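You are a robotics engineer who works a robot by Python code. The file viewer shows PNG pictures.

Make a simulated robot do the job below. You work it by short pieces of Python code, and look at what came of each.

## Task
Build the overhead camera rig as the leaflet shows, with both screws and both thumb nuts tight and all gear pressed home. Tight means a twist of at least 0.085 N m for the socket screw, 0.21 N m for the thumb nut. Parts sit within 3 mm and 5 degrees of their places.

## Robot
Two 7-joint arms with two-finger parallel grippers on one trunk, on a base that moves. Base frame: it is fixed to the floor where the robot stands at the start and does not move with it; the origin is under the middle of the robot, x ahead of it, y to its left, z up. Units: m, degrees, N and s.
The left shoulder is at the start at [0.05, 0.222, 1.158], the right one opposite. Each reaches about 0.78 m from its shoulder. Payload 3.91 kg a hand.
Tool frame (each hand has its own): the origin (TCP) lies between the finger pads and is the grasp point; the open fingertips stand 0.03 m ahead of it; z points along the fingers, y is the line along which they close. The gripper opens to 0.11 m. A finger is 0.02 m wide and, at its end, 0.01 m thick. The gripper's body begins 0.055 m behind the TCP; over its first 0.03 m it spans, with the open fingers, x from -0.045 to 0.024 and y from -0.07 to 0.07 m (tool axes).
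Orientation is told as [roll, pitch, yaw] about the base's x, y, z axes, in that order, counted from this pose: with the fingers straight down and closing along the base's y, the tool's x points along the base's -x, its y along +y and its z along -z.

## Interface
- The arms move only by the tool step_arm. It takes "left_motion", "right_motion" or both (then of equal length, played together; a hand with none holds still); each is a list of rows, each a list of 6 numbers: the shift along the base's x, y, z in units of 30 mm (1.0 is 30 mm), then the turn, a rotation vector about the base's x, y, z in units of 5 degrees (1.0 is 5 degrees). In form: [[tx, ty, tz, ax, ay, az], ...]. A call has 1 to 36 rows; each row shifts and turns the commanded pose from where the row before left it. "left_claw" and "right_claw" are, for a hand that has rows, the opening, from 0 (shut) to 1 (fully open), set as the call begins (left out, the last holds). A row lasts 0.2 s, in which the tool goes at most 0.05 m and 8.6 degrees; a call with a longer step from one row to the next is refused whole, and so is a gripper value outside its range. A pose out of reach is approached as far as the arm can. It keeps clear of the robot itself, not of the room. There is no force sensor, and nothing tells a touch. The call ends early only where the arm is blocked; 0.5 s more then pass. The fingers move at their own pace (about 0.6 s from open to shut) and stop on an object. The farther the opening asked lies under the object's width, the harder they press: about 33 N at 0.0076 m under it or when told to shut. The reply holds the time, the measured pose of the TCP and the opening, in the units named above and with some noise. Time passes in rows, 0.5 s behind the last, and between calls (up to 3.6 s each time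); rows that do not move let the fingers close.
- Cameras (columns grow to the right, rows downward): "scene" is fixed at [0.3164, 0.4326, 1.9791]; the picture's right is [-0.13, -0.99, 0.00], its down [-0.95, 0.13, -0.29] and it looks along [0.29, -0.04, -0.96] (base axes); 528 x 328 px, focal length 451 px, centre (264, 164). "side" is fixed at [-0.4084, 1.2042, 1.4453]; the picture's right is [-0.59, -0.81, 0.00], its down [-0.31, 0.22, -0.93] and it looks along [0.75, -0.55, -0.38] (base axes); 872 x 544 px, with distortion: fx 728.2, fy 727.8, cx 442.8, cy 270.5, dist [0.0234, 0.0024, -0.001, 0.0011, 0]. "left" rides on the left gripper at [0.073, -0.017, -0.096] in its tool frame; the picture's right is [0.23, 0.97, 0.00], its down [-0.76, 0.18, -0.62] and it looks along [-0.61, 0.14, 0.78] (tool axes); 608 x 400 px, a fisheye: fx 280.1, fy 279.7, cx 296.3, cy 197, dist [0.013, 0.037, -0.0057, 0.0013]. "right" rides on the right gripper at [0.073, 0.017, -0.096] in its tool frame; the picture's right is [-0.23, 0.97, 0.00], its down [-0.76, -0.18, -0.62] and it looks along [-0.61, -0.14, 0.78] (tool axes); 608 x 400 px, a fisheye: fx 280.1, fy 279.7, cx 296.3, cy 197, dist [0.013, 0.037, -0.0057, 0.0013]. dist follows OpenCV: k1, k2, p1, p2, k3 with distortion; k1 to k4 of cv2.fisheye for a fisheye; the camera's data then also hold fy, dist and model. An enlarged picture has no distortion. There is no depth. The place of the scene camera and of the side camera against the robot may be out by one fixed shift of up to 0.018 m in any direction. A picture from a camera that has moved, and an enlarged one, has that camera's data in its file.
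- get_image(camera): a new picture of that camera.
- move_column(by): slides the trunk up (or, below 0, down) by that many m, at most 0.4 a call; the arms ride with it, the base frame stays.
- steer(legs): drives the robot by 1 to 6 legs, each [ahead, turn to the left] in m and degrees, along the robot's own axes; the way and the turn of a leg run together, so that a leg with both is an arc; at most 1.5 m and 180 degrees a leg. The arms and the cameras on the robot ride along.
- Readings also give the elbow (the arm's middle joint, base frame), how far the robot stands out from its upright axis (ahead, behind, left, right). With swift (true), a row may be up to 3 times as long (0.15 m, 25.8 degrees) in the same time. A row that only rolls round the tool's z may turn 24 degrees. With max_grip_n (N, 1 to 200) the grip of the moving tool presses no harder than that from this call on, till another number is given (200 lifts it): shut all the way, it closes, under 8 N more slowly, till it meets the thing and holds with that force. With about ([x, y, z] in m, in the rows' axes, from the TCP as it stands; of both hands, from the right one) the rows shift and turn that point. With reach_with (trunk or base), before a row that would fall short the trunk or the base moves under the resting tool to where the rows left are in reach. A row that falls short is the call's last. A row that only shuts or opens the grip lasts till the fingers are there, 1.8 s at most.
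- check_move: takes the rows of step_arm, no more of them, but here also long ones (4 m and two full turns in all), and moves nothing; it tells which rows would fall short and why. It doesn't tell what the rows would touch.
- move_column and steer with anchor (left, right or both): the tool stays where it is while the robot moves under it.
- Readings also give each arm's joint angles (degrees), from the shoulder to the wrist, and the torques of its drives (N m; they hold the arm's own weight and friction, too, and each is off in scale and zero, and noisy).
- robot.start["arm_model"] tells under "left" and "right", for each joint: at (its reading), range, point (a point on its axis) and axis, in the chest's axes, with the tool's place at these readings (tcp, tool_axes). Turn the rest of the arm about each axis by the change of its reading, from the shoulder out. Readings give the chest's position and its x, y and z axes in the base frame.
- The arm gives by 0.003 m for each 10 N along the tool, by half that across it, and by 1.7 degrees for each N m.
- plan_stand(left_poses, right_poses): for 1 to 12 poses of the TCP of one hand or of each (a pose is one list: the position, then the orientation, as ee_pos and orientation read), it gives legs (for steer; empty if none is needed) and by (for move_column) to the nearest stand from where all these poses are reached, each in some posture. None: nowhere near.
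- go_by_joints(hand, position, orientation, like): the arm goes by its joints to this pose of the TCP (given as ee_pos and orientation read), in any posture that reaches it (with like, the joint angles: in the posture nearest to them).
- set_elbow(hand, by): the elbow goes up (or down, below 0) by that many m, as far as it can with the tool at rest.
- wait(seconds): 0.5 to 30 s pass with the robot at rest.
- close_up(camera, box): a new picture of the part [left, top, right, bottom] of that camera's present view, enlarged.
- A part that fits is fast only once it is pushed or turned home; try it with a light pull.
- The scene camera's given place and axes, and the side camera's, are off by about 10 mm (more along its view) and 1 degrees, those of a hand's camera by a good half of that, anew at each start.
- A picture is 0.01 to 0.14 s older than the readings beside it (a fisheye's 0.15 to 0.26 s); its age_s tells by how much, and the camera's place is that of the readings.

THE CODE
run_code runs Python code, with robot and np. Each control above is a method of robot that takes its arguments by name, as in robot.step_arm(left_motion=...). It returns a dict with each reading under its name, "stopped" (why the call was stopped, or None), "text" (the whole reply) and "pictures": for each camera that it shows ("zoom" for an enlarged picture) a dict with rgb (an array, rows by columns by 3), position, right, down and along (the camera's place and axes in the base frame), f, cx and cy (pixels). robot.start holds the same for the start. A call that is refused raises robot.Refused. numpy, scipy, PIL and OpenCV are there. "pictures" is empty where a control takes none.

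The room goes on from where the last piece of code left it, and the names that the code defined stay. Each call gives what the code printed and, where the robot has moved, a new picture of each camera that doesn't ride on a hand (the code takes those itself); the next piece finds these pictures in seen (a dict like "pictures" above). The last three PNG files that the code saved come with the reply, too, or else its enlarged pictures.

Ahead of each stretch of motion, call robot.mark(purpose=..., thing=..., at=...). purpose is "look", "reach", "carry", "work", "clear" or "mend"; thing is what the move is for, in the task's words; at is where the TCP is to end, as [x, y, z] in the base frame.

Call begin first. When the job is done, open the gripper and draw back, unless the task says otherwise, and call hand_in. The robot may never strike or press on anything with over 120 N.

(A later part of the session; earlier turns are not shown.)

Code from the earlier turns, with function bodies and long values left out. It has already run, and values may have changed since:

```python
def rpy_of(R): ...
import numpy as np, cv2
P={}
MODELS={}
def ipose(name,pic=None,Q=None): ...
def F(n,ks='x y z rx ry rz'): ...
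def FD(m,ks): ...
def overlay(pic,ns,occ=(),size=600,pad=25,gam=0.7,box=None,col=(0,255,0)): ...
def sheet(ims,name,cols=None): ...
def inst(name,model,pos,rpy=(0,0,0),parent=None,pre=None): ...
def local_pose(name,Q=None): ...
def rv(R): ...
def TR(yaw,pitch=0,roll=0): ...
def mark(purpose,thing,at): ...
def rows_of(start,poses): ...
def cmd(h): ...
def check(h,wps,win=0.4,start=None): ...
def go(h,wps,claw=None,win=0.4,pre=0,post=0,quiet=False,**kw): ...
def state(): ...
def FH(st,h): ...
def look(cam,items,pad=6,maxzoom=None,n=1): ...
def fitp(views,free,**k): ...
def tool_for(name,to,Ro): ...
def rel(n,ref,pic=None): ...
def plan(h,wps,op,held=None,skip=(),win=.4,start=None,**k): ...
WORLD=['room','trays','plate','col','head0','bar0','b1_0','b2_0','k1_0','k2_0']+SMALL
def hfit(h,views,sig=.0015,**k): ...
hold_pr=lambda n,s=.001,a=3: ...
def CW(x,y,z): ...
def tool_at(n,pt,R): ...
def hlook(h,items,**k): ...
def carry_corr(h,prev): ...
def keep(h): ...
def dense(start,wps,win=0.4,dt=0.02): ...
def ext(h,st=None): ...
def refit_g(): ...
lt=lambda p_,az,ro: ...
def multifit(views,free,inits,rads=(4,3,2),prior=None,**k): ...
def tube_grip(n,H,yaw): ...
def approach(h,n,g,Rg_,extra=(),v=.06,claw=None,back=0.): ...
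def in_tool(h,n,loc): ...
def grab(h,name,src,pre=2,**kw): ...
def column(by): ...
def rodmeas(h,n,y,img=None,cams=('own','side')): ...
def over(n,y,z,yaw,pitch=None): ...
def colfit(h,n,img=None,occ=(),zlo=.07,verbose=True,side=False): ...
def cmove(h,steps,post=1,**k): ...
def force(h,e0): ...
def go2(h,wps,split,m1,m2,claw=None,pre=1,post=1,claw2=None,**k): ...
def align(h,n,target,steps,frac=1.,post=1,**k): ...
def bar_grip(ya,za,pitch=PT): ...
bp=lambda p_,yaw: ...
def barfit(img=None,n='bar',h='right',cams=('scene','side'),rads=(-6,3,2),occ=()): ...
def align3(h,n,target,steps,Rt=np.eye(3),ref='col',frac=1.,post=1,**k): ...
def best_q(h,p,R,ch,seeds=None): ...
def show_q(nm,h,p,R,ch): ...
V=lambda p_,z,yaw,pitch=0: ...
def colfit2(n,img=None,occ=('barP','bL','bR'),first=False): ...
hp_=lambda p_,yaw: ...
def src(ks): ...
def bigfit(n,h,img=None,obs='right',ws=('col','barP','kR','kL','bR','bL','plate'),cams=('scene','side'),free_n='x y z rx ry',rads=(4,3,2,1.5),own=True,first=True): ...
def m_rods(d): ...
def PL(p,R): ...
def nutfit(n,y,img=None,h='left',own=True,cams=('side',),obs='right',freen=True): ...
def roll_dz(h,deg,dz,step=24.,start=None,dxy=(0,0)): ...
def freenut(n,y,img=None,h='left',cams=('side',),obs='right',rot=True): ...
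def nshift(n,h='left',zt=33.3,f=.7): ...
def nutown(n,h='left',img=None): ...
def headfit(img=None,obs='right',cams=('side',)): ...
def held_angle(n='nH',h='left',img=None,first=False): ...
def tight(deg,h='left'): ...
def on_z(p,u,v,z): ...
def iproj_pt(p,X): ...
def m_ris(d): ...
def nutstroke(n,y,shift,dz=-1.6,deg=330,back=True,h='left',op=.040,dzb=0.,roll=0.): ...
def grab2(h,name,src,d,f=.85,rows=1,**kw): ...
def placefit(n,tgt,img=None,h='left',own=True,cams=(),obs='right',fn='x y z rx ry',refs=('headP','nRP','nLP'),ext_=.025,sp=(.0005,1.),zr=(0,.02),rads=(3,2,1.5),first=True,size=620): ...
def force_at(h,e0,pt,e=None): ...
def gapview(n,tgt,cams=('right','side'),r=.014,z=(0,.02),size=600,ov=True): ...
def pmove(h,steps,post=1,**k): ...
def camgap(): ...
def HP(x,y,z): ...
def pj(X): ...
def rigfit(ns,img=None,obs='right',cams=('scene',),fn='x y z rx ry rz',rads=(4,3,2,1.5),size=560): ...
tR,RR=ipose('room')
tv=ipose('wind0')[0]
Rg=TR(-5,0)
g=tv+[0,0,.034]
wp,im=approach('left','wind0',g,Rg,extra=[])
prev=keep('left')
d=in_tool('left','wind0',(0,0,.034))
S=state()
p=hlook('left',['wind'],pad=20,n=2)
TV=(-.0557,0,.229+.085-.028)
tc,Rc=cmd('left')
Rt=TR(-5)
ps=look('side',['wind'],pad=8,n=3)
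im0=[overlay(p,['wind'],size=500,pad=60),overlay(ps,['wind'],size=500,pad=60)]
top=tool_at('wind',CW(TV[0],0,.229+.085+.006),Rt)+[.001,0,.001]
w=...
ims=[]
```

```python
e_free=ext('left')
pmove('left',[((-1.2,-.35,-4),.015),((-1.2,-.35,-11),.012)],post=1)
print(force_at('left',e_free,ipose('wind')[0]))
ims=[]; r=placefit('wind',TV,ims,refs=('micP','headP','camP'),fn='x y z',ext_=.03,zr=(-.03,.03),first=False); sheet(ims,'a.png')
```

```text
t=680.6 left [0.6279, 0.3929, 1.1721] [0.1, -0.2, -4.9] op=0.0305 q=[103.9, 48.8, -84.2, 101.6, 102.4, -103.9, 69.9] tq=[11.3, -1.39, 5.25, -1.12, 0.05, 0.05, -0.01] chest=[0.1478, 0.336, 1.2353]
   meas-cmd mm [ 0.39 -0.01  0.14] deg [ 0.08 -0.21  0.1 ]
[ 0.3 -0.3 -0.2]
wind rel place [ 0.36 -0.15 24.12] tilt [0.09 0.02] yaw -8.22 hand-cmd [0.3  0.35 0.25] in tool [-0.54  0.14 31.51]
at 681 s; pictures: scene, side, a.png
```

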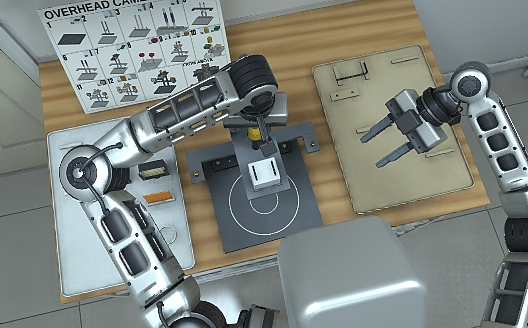

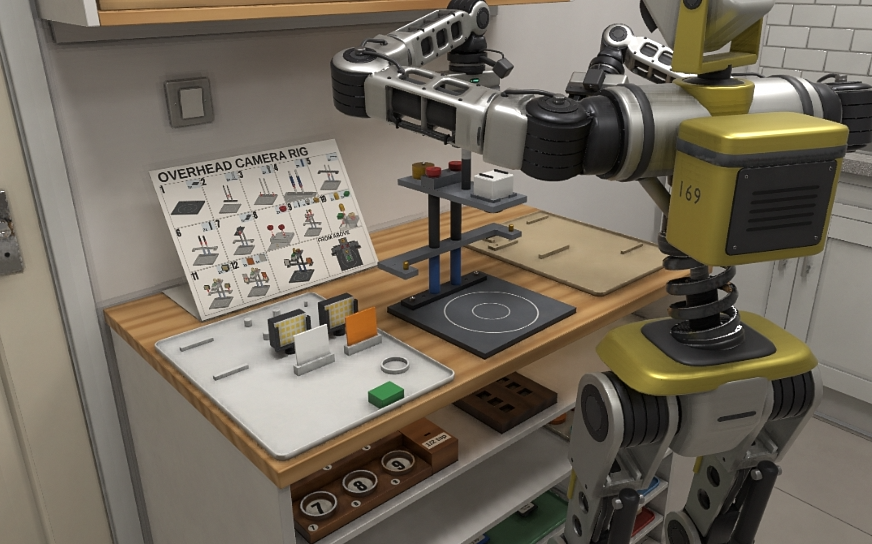

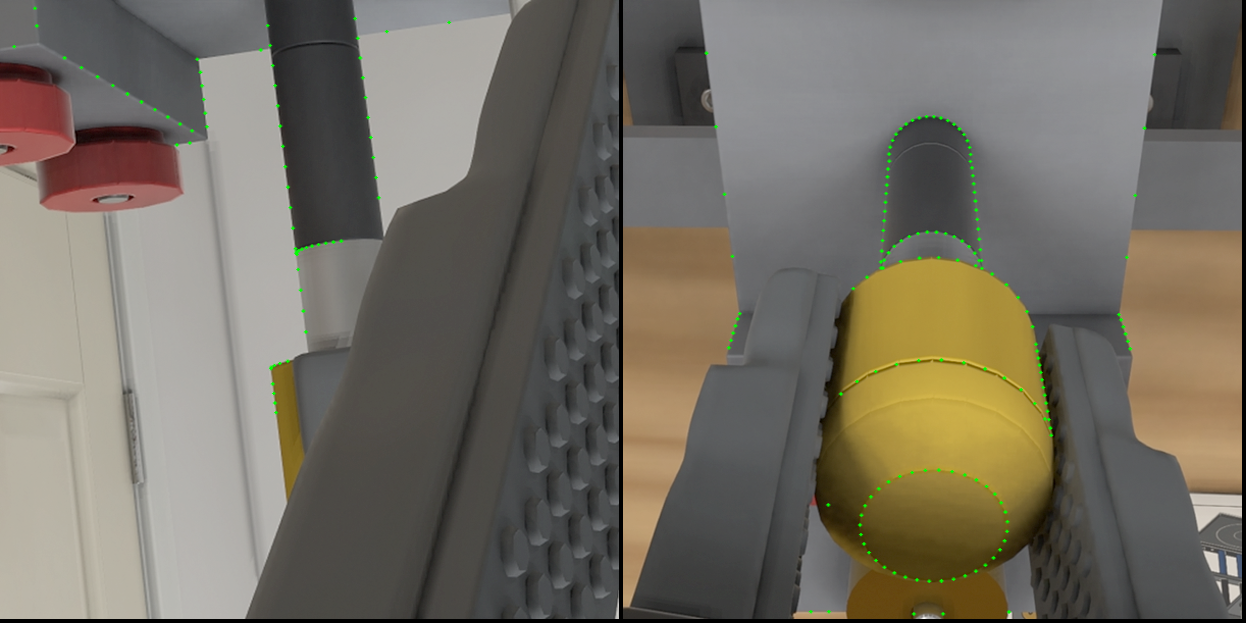

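```python
mark('work','windscreen',cmd('left')[0]-[0,0,.024])
pmove('left',[((-.3,.1,-18),.03),((-.3,.1,-28),.02)],post=1)
print(force_at('left',e_free,ipose('wind')[0]))
ims=[]; r=placefit('wind',TV,ims,refs=('micP','headP','camP'),fn='x y z',ext_=.03,zr=(-.03,.03),first=False); sheet(ims,'a.png')
```

```text
t=682.5 left [0.6267, 0.3926, 1.1476] [0.0, -0.3, -4.9] op=0.0305 q=[101.1, 50.0, -84.9, 103.7, 100.1, -101.3, 70.1] tq=[6.72, -1.07, 1.92, -0.5, 0.1, -0.26, -0.05] chest=[0.147, 0.3364, 1.2355]
   meas-cmd mm [-0.5  -0.36  3.64] deg [-0.03 -0.3   0.1 ]
[  0.1   1.  -11.2]
wind rel place [-0.28  0.07  0.11] tilt [-0.18  0.22] yaw -8.26 hand-cmd [-0.2   0.54  4.28] in tool [-0.52  0.11 31.56]
at 683 s; pictures: scene, side, a.png
```

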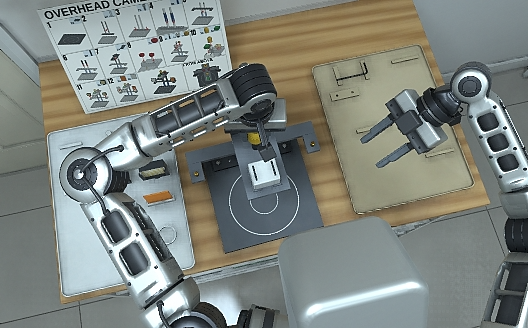

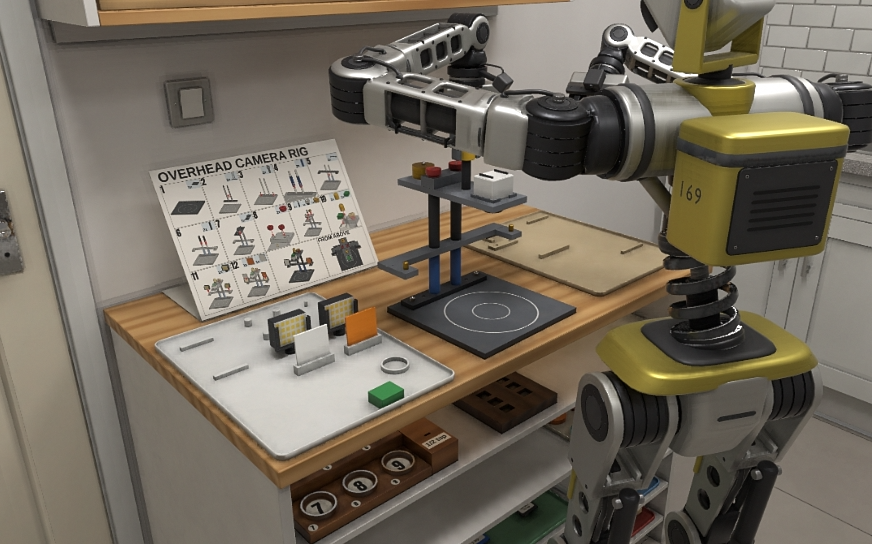

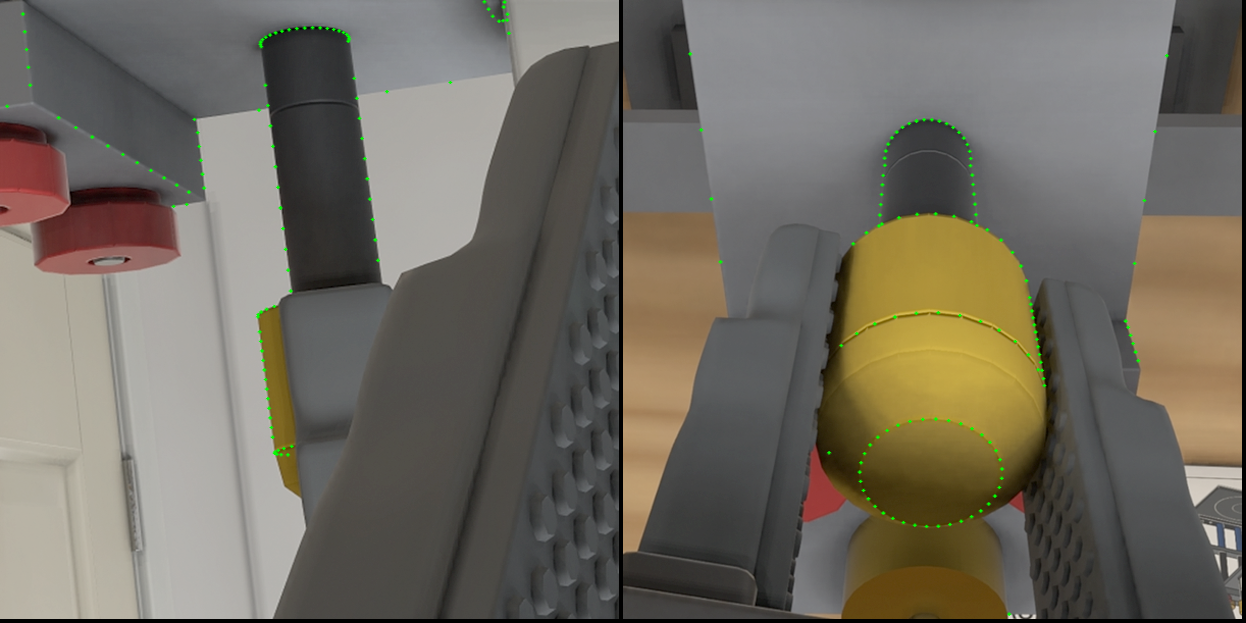

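```python
pmove('left',[((0,0,6.2),.015)],post=1)
print(force_at('left',e_free,ipose('wind')[0]))
ims=[]; r=placefit('wind',TV,ims,refs=('micP','headP','camP'),fn='x y z',ext_=.03,zr=(-.03,.03),first=False); sheet(ims,'a.png')
```

```text
t=683.6 left [0.6269, 0.3926, 1.1478] [0.0, -0.1, -4.8] op=0.0305 q=[101.2, 49.9, -84.8, 103.6, 100.3, -101.5, 70.2] tq=[10.86, -0.62, 4.97, -1.28, -0.02, -0.43, -0.07] chest=[0.1487, 0.3356, 1.2349]
   meas-cmd mm [-0.3  -0.36 -2.36] deg [-0.01 -0.1   0.2 ]
[ 0.5  1.9 -0.4]
wind rel place [-0.01  0.04  0.21] tilt [0.08 0.1 ] yaw -8.20 hand-cmd [ 0.14  0.44 -1.74] in tool [-0.6   0.18 31.64]
at 684 s; pictures: scene, side, a.png
```

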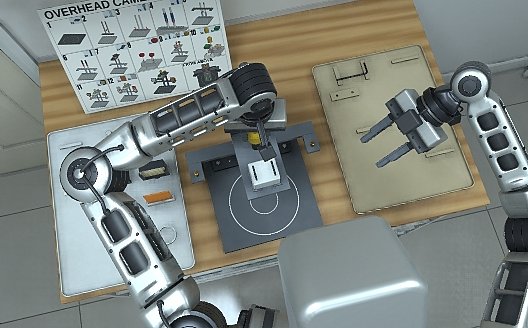

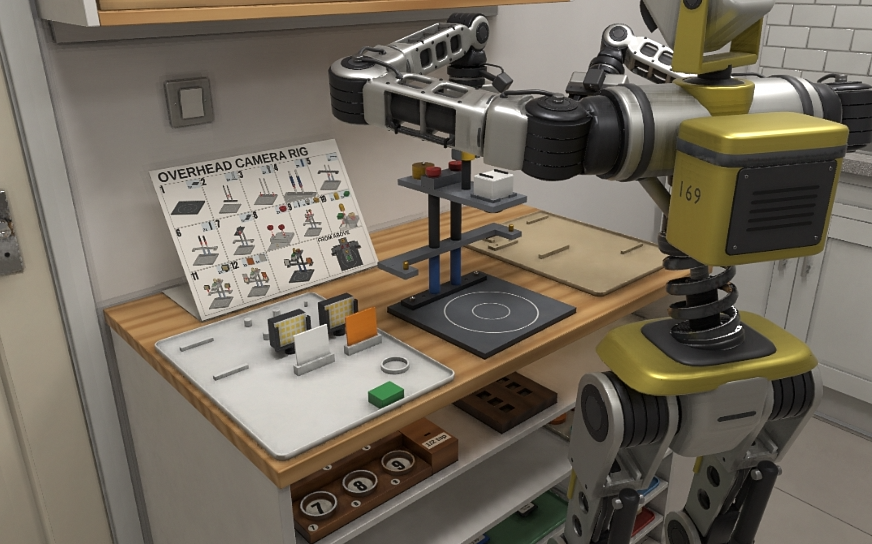

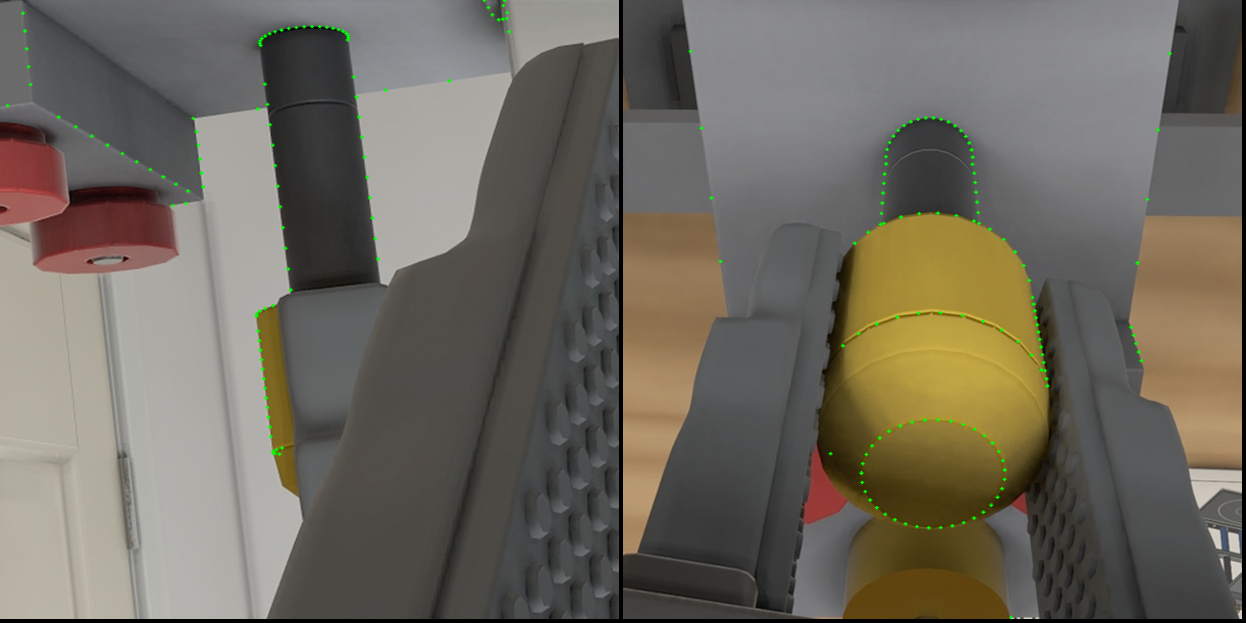

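```python
pmove('left',[((0,0,1.6),.01)],post=1)
print(force_at('left',e_free,ipose('wind')[0]))
ims=[]; r=placefit('wind',TV,ims,refs=('micP','headP','camP'),fn='x y z',ext_=.03,zr=(-.03,.03),first=False); sheet(ims,'a.png')
```

```text
t=684.5 left [0.627, 0.3926, 1.1478] [0.1, 0.0, -4.8] op=0.0305 q=[102.6, 49.8, -86.5, 103.4, 101.0, -100.9, 70.1] tq=[12.59, -1.22, 5.92, -1.23, -0.04, -0.22, -0.04] chest=[0.1484, 0.3371, 1.2336]
   meas-cmd mm [-0.2  -0.36 -3.96] deg [ 0.1  -0.01  0.2 ]
[0.5 0.9 2.8]
wind rel place [ 0.03 -0.03  0.16] tilt [ 0.16 -0.  ] yaw -8.15 hand-cmd [ 0.21  0.34 -3.39] in tool [-0.63  0.17 31.62]
at 685 s; pictures: scene, side, a.png
```

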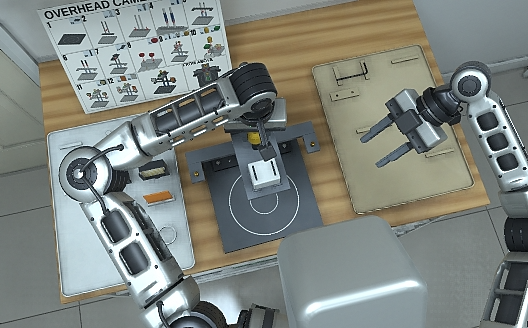

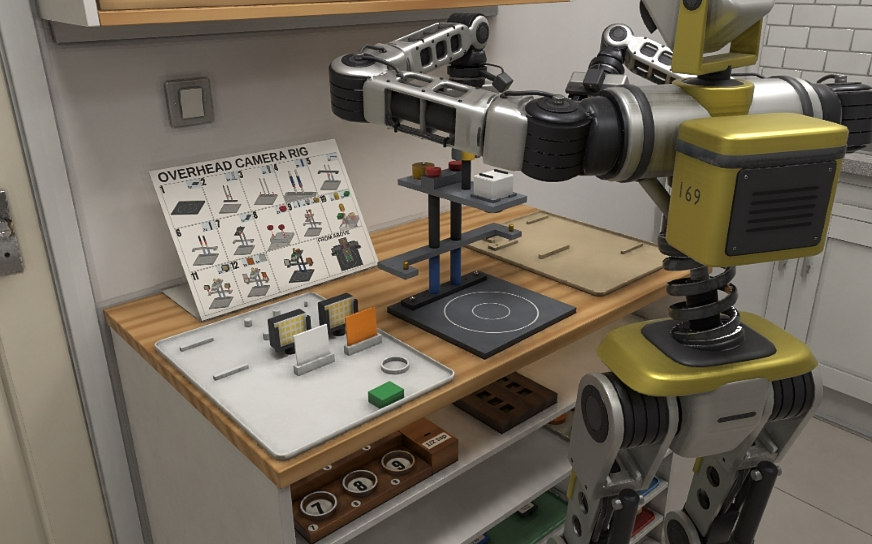

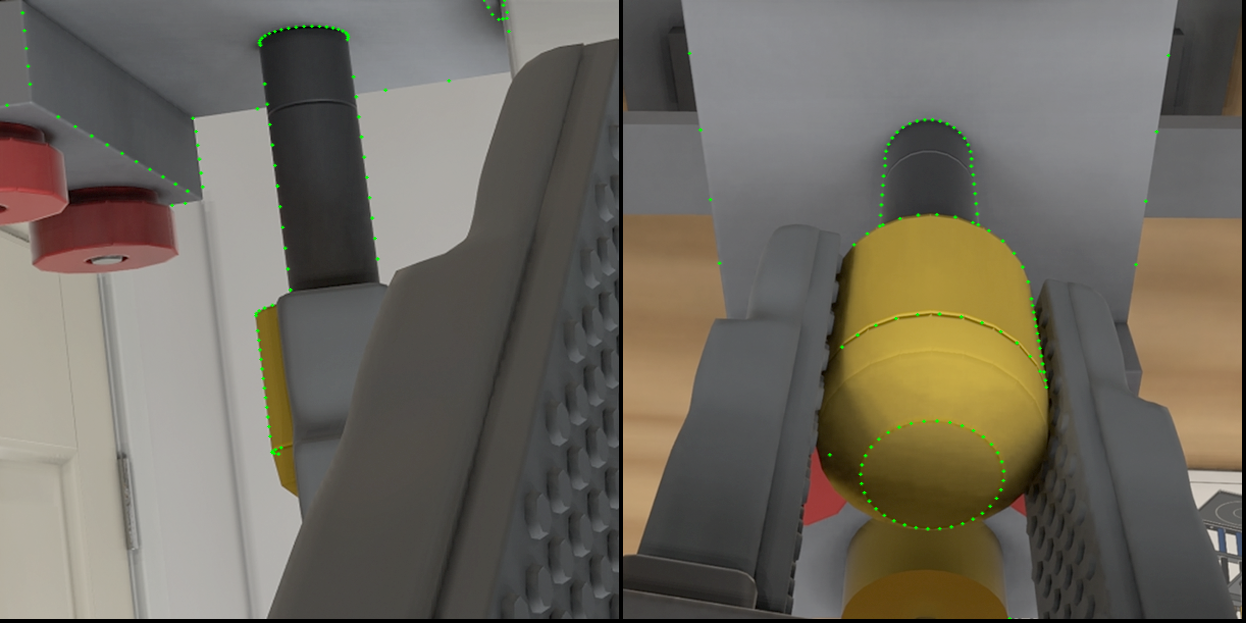

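```python
inst('windP','wind',(-.0557,0,.286),parent='col'); WORLD.append('windP')
tb,Rb=ipose('batt0'); yb=np.degrees(rv(Rb))[2]; ps=look('side',['batt0'],pad=8,n=2)
tc,Rc=cmd('left'); Rg=TR(yb-180,0); g=tb+[0,0,.0385]
w=[(tc+[-.004,0,.048],Rc,.1,41),(np.array([.585,.55,1.17]),TR(-25),.22,41),(np.array([.48,.69,1.0]),TR(-65),.22,41),(g+[0,0,.08],Rg,.2,41),(g+[0,0,.045],Rg,.1,41)]
plan('left',w+[(g,Rg,.06)],.05,skip=('batt0',)); check('left',w+[(g,Rg,.06)])
sheet([overlay(ps,['batt0'],size=500)],'a.png')
```

```text
22 rows; ik err 0.0000; q min [  87.   49. -135.  101.   59. -109.  -53.] max [107. 131. -82. 136. 106. -57.  70.] end [  91.  124. -135.  127.   59.  -57.  -48.] elbow [0.216 0.821 1.216]
   near: finger-trays 8.3@21, finger-windP 8.3@1, finger-room 14.1@21, finger-micP 15.5@1
22 rows; every row is in reach
    0 [ 103.   49.  -86.  103.  102. -102.   70.] err 0.0000 elbow [0.535 0.659 1.284]
    4 [ 107.   60.  -83.  109.  106. -108.   59.] err 0.0000 elbow [0.506 0.706 1.285]
    8 [ 102.   92.  -84.  126.  100. -104.   19.] err 0.0000 elbow [0.38  0.807 1.237]
    12 [  92.  122. -101.  135.   83.  -84.  -31.] err 0.0000 elbow [0.229 0.824 1.225]
    16 [  88.  129. -122.  134.   66.  -65.  -52.] err 0.0000 elbow [0.189 0.815 1.231]
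    20 [  91.  124. -134.  128.   59.  -57.  -48.] err 0.0000 elbow [0.214 0.821 1.217]
    21 [  91.  124. -135.  127.   59.  -57.  -48.] err 0.0000 elbow [0.216 0.821 1.216]
at 685 s; pictures: scene, side, a.png
```

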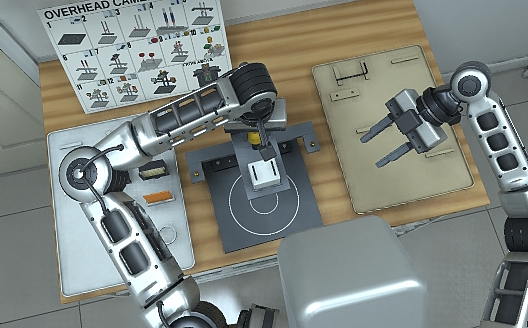

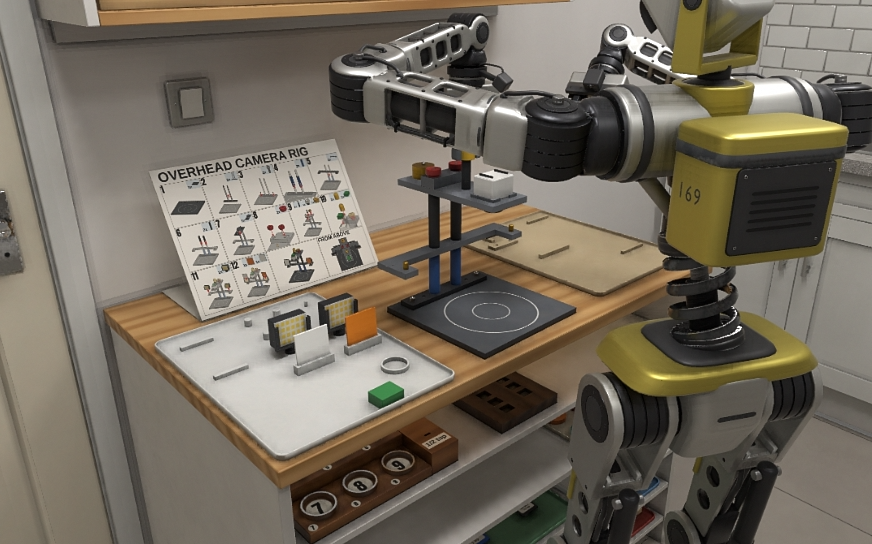

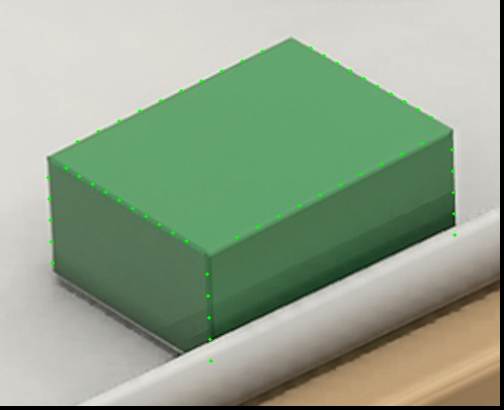

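```python
ps=look('side',['batt0'],pad=22,n=3); pc=look('scene',['batt0'],pad=14,n=3); ims=[]
for p in(ps,pc):
    im=p['rgb'].copy()
    for dx,z,colr in((.022,.008,(255,0,0)),(.028,.008,(0,0,255)),(.022,0.,(255,255,0))):
        for y in np.linspace(-.05,.05,11):
            X=tb+RR@np.array([-dx,y,z]); u=iproj_pt(p,X); cv2.circle(im,(int(u[0]),int(u[1])),2,colr,-1)
    ims.append(cv2.resize(im,None,fx=900/im.shape[1],fy=900/im.shape[1]))
sheet(ims,'a.png')
```

```text
at 685 s; pictures: a.png
```

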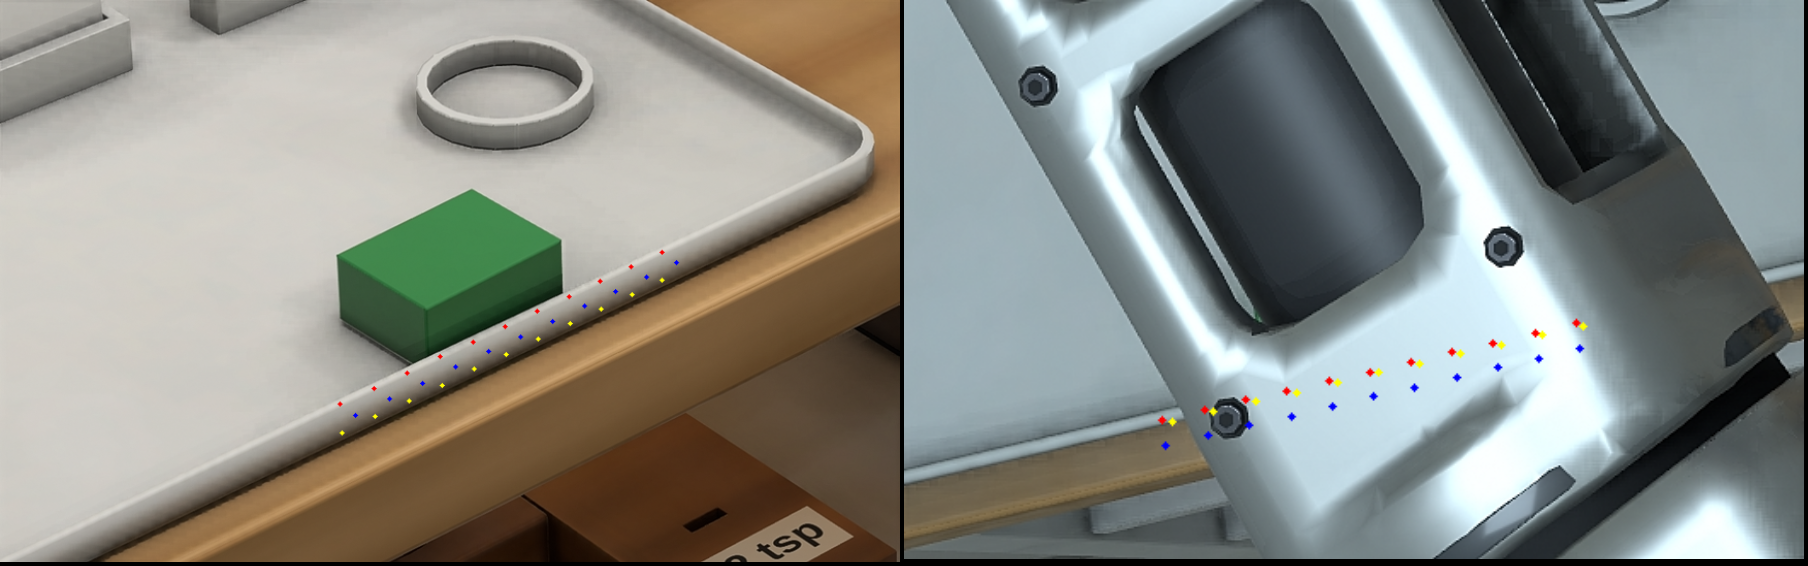

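```python
MODELS['rim']=lambda d:[('box',.008,.014,.52,.85,.8174,.8314,'')]
inst('rim','rim',tR,pre=RR); WORLD.append('rim')
Rg=TR(yb-90,0); g=tb+[0,0,.0355]
w=[(tc+[-.004,0,.048],Rc,.1,41),(np.array([.585,.55,1.17]),TR(0),.22,41),(np.array([.48,.69,1.0]),Rg,.22,41),(g+[0,0,.08],Rg,.2,41),(g+[0,0,.045],Rg,.1,41)]
plan('left',w+[(g,Rg,.06)],.058,skip=('batt0',))
go2('left',w,5,('clear','windscreen',w[0][0]),('reach','battery',g),claw=.058,pre=1,post=2)
wp,im=approach('left','batt0',g,Rg,extra=[])
print(np.round(wp[0]-cmd('left')[0],4)); ims=[im]
rigfit(['windP','micP'],ims,fn='x y z rx ry'); rigfit(['camP'],ims); sheet(ims,'a.png',cols=3)
```

```text
22 rows; ik err 0.0000; q min [  90.   49. -137.  101.   58. -109.   36.] max [108. 132. -83. 136. 106. -59.  70.] end [  94.  125. -137.  127.   58.  -59.   41.] elbow [0.209 0.819 1.207]
   near: finger-trays 5.3@21, finger-rim 6.0@20, finger-windP 9.6@3, finger-room 11.1@21, finger-micP 19.5@1
t=689.5 left [0.4234, 0.7055, 0.901] [0.0, 0.1, 8.3] op=0.0574 q=[91.8, 130.1, -125.7, 132.3, 64.5, -66.2, 36.4] tq=[-2.63, -0.61, 3.96, 2.01, 0.13, -0.09, -0.08] chest=[0.1482, 0.3359, 1.2318]
   meas-cmd mm [ 1.81 -0.16 -1.68] deg [-0.01  0.1  -0.13]
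hand-cmd [ 1.76  1.09 -2.53]
[-0.0018 -0.0011 -0.0425]
windP [-55.72  -0.02 286.37] [ 0.14  0.59 -0.  ]
micP [-55.59  -0.01 229.01] [ 0.44 -0.23  0.  ]
camP [-123.95    1.57  202.55] [ 0.7  -0.57  0.12]
at 690 s; pictures: scene, side, a.png
```

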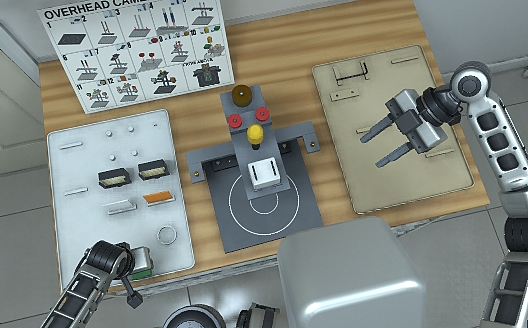

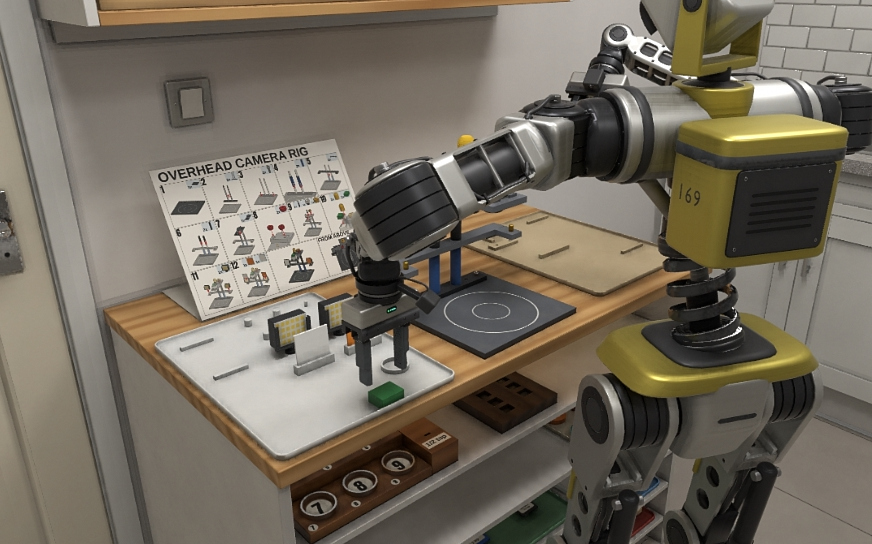

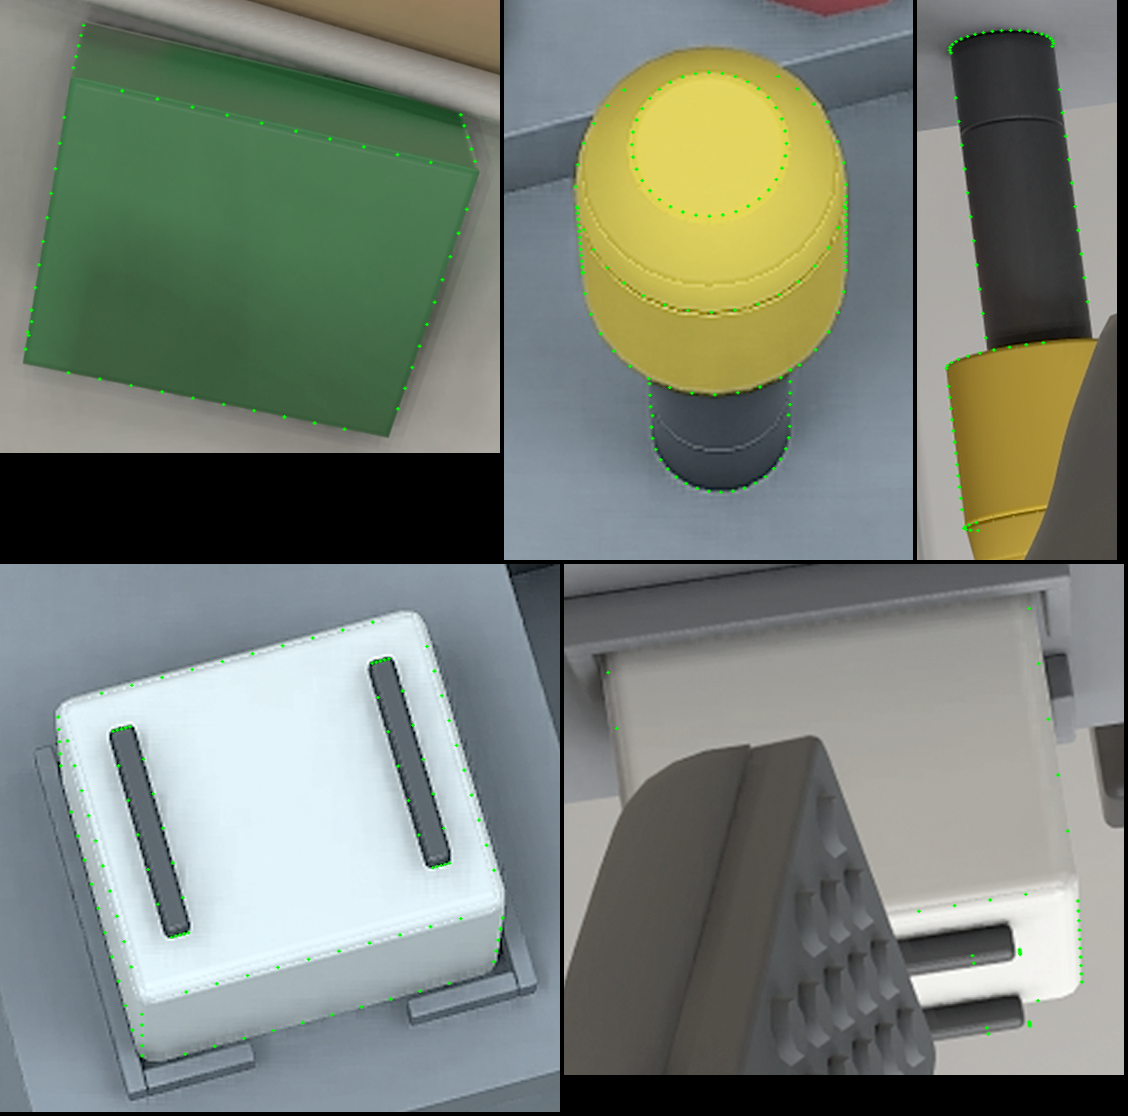

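```python
inst('camP','camera',(-.1245,.0006,.2020),parent='col'); rigfit(['camP'],None,fn='x y z rz')
prev=keep('left'); go('left',[(wp[0]+[.0012,0,0],wp[1],.07)],post=2); carry_corr('left',prev)
S=state(); p=hlook('left',['batt0'],pad=20,n=2); hfit('left',[(p,['batt0'])],rads=(-6,3,2),verbose=False)
d=in_tool('left','batt0',(0,0,.0355)); print(d, force('left',np.zeros(7)))
assert abs(d[1])<3.5 and abs(d[2])<3
grab2('left','batt','batt0',(0,d[1]))
S=state(); p=hlook('left',['batt'],pad=20,n=2); ps=look('side',['batt'],pad=8,n=2)
fitp([(p,['batt']),(ps,['batt'])],F('batt','x y z rz')+FH(S,'left')[:3],rads=(-6,3,2),prior={**hold_pr('batt',.001,1),**{k:(P[k],.001) for k in FH(S,'left')[:3]}}); print(local_pose('batt')[0]*1000, np.round(ipose('batt')[1][:,2],4))
sheet([overlay(p,['batt'],size=500,pad=60),overlay(ps,['batt'],size=500,pad=60)],'a.png')
rk=rel('camP','col')[0]*1e-3; TB=(rk[0],rk[1],rk[2]+.0657)
tc,Rc=cmd('left'); top,Rt=tool_for('batt',CW(TB[0],TB[1],TB[2]+.0044+.005),ipose('camP')[1]); print(rpy_of(Rt))
w=[(tc+[0.002,0,.04],Rc,.1,41),(np.array([.49,.69,1.0]),TR(-20),.22,41),(np.array([.56,.54,1.15]),TR(-65),.22,41),(top+[-.002,0.02,.016],Rt,.2,41),(top+[0,0.002,.008],Rt,.1,41),(top,Rt,.05,41)]
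plan('left',w,.044,held='batt'); check('left',w)
```

```text
camP [-124.22    0.82  202.43] [-0.   -0.   -0.01]
t=691.0 left [0.4213, 0.7034, 0.8566] [0.0, 0.1, 8.3] op=0.0574 q=[94.8, 125.7, -136.5, 127.4, 58.6, -59.5, 40.1] tq=[-1.54, -1.7, 3.36, 1.86, 0.04, 0.01, -0.01] chest=[0.1483, 0.3375, 1.2306]
   meas-cmd mm [ 0.27 -1.17 -3.6 ] deg [-0.01  0.08 -0.24]
hand-cmd [ 0.09  0.43 -2.37]
[-0.5619  0.5818  0.1587] [ 0.3  0.8 -0.7]
opening 0.0431
batt.x=0.21(0.15) batt.y=0.15(0.09) batt.z=35.36(0.24) batt.rz=-0.04(0.22) h372left.x=-1.13(0.72) h372left.y=0.30(0.47) h372left.z=-0.54(0.55)
   left/batt n=30/32 mad=0.06 side/batt n=26/28 mad=0.34
[ 0.2069  0.1488 35.3578] [ 0. -0.  1.]
[ -0.1072   0.0196 -81.9579]
19 rows; ik err 0.0000; q min [  90.   51. -134.  117.   59. -107.    2.] max [103. 129. -80. 134. 107. -61.  40.] end [ 101.   51.  -82.  117.  104. -101.    7.] elbow [0.533 0.665 1.273]
   near: held-rim -0.8@0, held-camP 5.2@18, finger-rim 6.9@0, held-trays 7.4@0, finger-trays 12.8@0, held-room 13.2@0, finger-camP 14.1@18, finger-windP 14.9@17, finger-room 18.6@0, finger-micP 21.5@18
19 rows; every row is in reach
    0 [  94.  126. -134.  129.   59.  -61.   40.] err 0.0000 elbow [0.202 0.818 1.205]
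    3 [  90.  128. -119.  134.   69.  -70.   31.] err 0.0000 elbow [0.197 0.818 1.22 ]
    6 [ 92. 119. -99. 133.  84. -85.  13.] err 0.0000 elbow [0.244 0.826 1.223]
    9 [ 98. 100. -87. 132.  97. -99.   7.] err 0.0000 elbow [0.343 0.819 1.227]
    12 [ 103.   77.  -80.  125.  106. -107.    2.] err 0.0000 elbow [0.446 0.77  1.253]
    15 [ 103.   56.  -81.  119.  106. -103.    5.] err 0.0000 elbow [0.52  0.688 1.275]
    18 [ 101.   51.  -82.  117.  104. -101.    7.] err 0.0000 elbow [0.533 0.665 1.273]
at 692 s; pictures: scene, side, a.png
```

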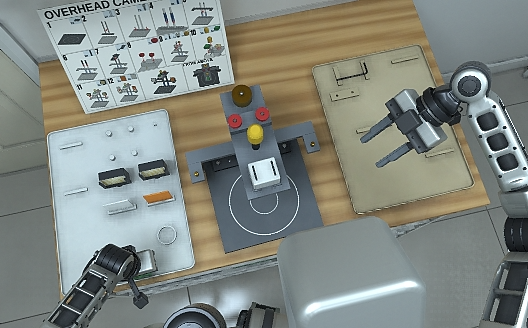

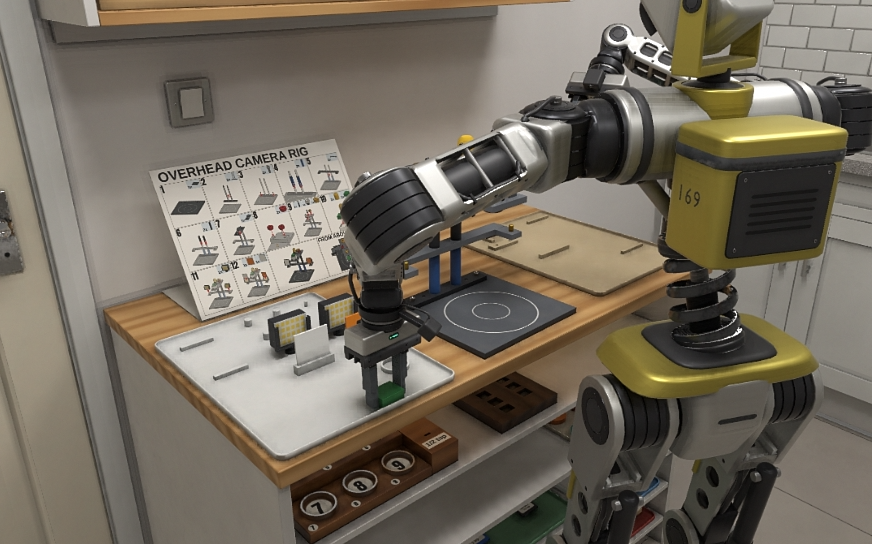

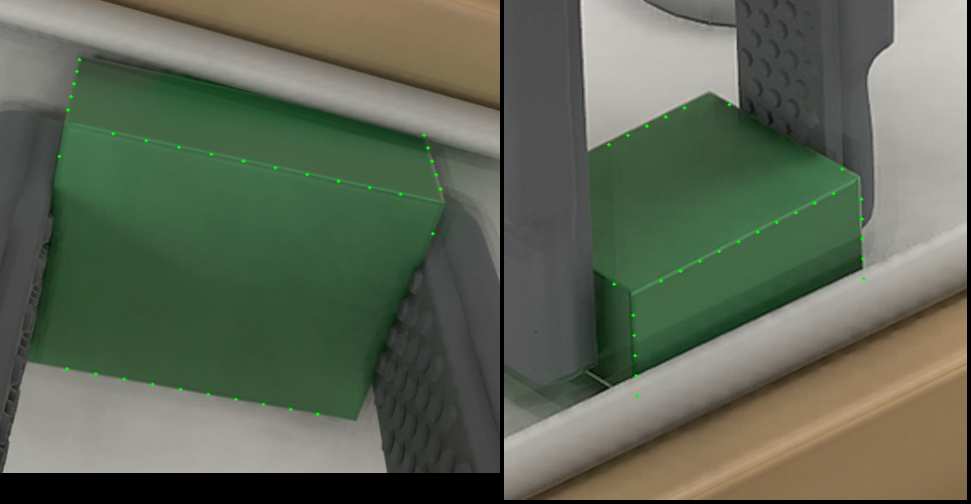

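```python
w[0]=(tc+[0.005,0,.04],Rc,.1,41)
mark('carry','battery',top-[0,0,.0094])
go('left',w,post=2)
ims=[]; placefit('batt',TB,ims,refs=('camP','headP','micP','windP'),cams=('side',),fn='x y z rx ry rz',ext_=.03,zr=(-.04,.02),sp=(.0003,.5),first=False); sheet(ims,'a.png')
```

```text
t=696.3 left [0.5603, 0.3845, 1.1429] [0.1, 0.1, -81.9] op=0.0431 q=[102.1, 51.1, -84.0, 117.7, 103.9, -100.0, 6.4] tq=[10.5, -1.57, 5.01, -1.61, 0.09, -0.03, -0.07] chest=[0.1489, 0.3365, 1.2325]
   meas-cmd mm [ 0.23  0.3  -0.57] deg [ 0.11 -0.19  0.06]
batt rel place [1.1  1.15 9.19] tilt [-0.21  0.3 ] yaw 0.10 hand-cmd [0.79 1.63 0.13] in tool [-0.16  0.16 35.69]
at 696 s; pictures: scene, side, a.png
```

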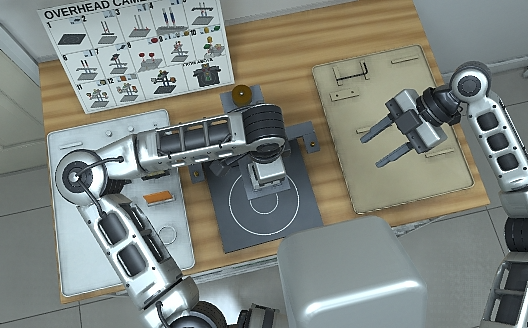

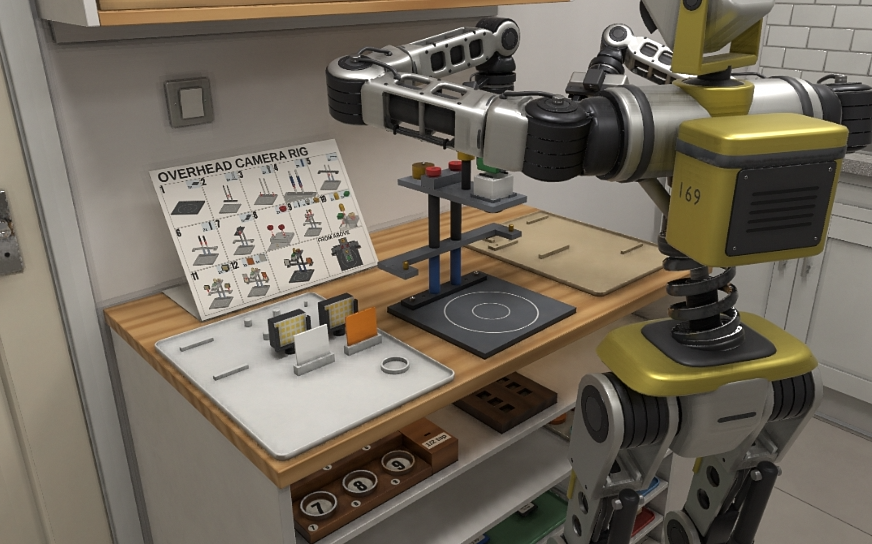

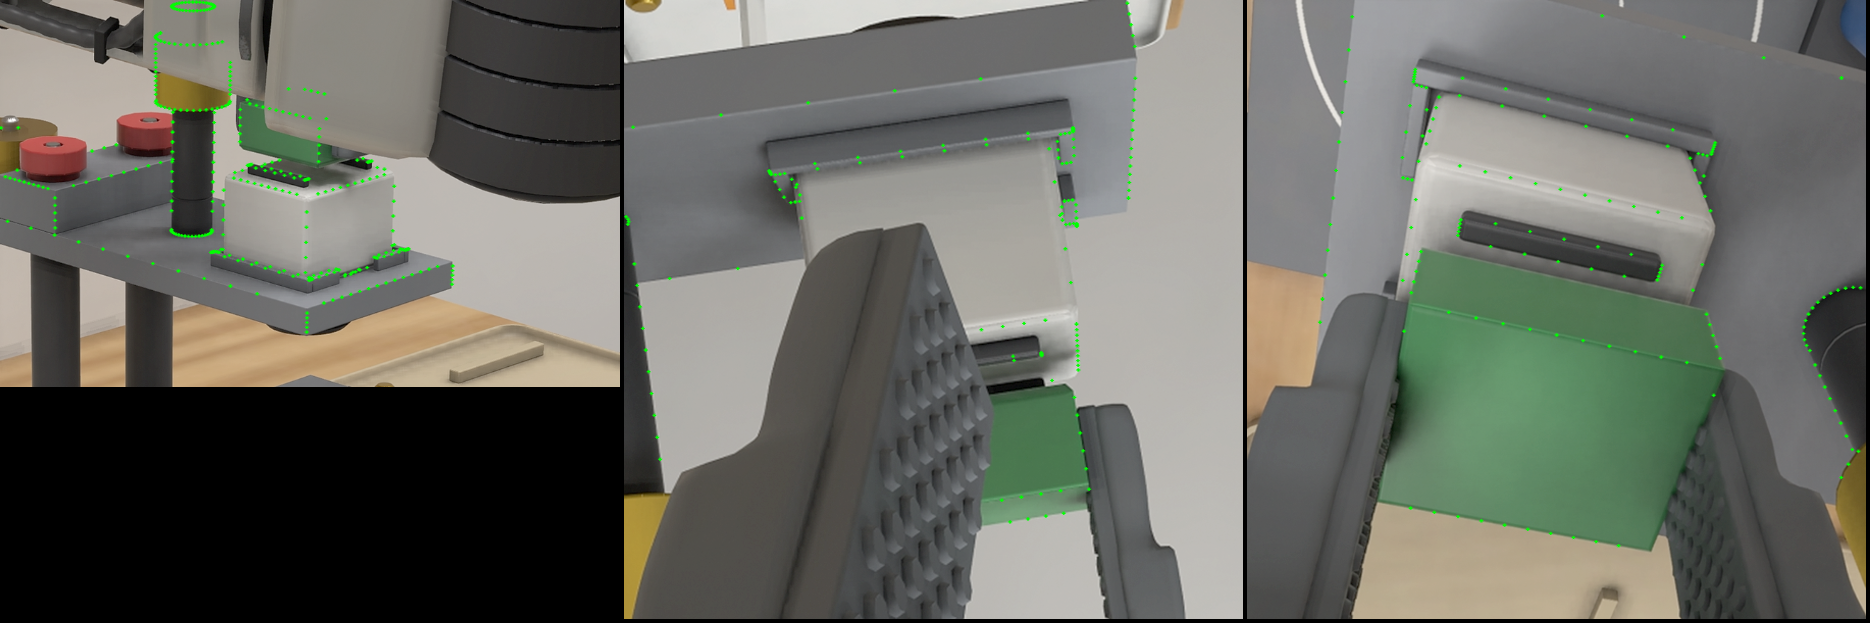

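```python
e_free=ext('left')
pmove('left',[((-1.2,-1.3,-2.5),.012),((-1.2,-1.3,-7.7),.012)],post=1)
print(force_at('left',e_free,ipose('batt')[0]))
ims=[]; placefit('batt',TB,ims,refs=('camP','headP','micP','windP'),cams=('side',),fn='x y z rx ry rz',ext_=.03,zr=(-.04,.02),sp=(.0003,.5),first=False); sheet(ims,'a.png')
```

```text
t=697.8 left [0.5581, 0.3825, 1.1351] [0.2, 0.1, -81.9] op=0.0431 q=[101.2, 51.0, -84.4, 118.3, 103.0, -99.2, 6.9] tq=[10.28, -0.78, 5.04, -1.4, 0.12, -0.03, -0.04] chest=[0.1488, 0.3365, 1.2325]
   meas-cmd mm [-0.97 -0.24 -0.67] deg [ 0.12 -0.29  0.06]
[-0.1  0.1 -0.1]
batt rel place [-0.17 -0.71  1.39] tilt [-0.35  0.43] yaw 0.13 hand-cmd [0.72 1.2  0.17] in tool [-0.28  0.21 35.84]
at 698 s; pictures: scene, side, a.png
```

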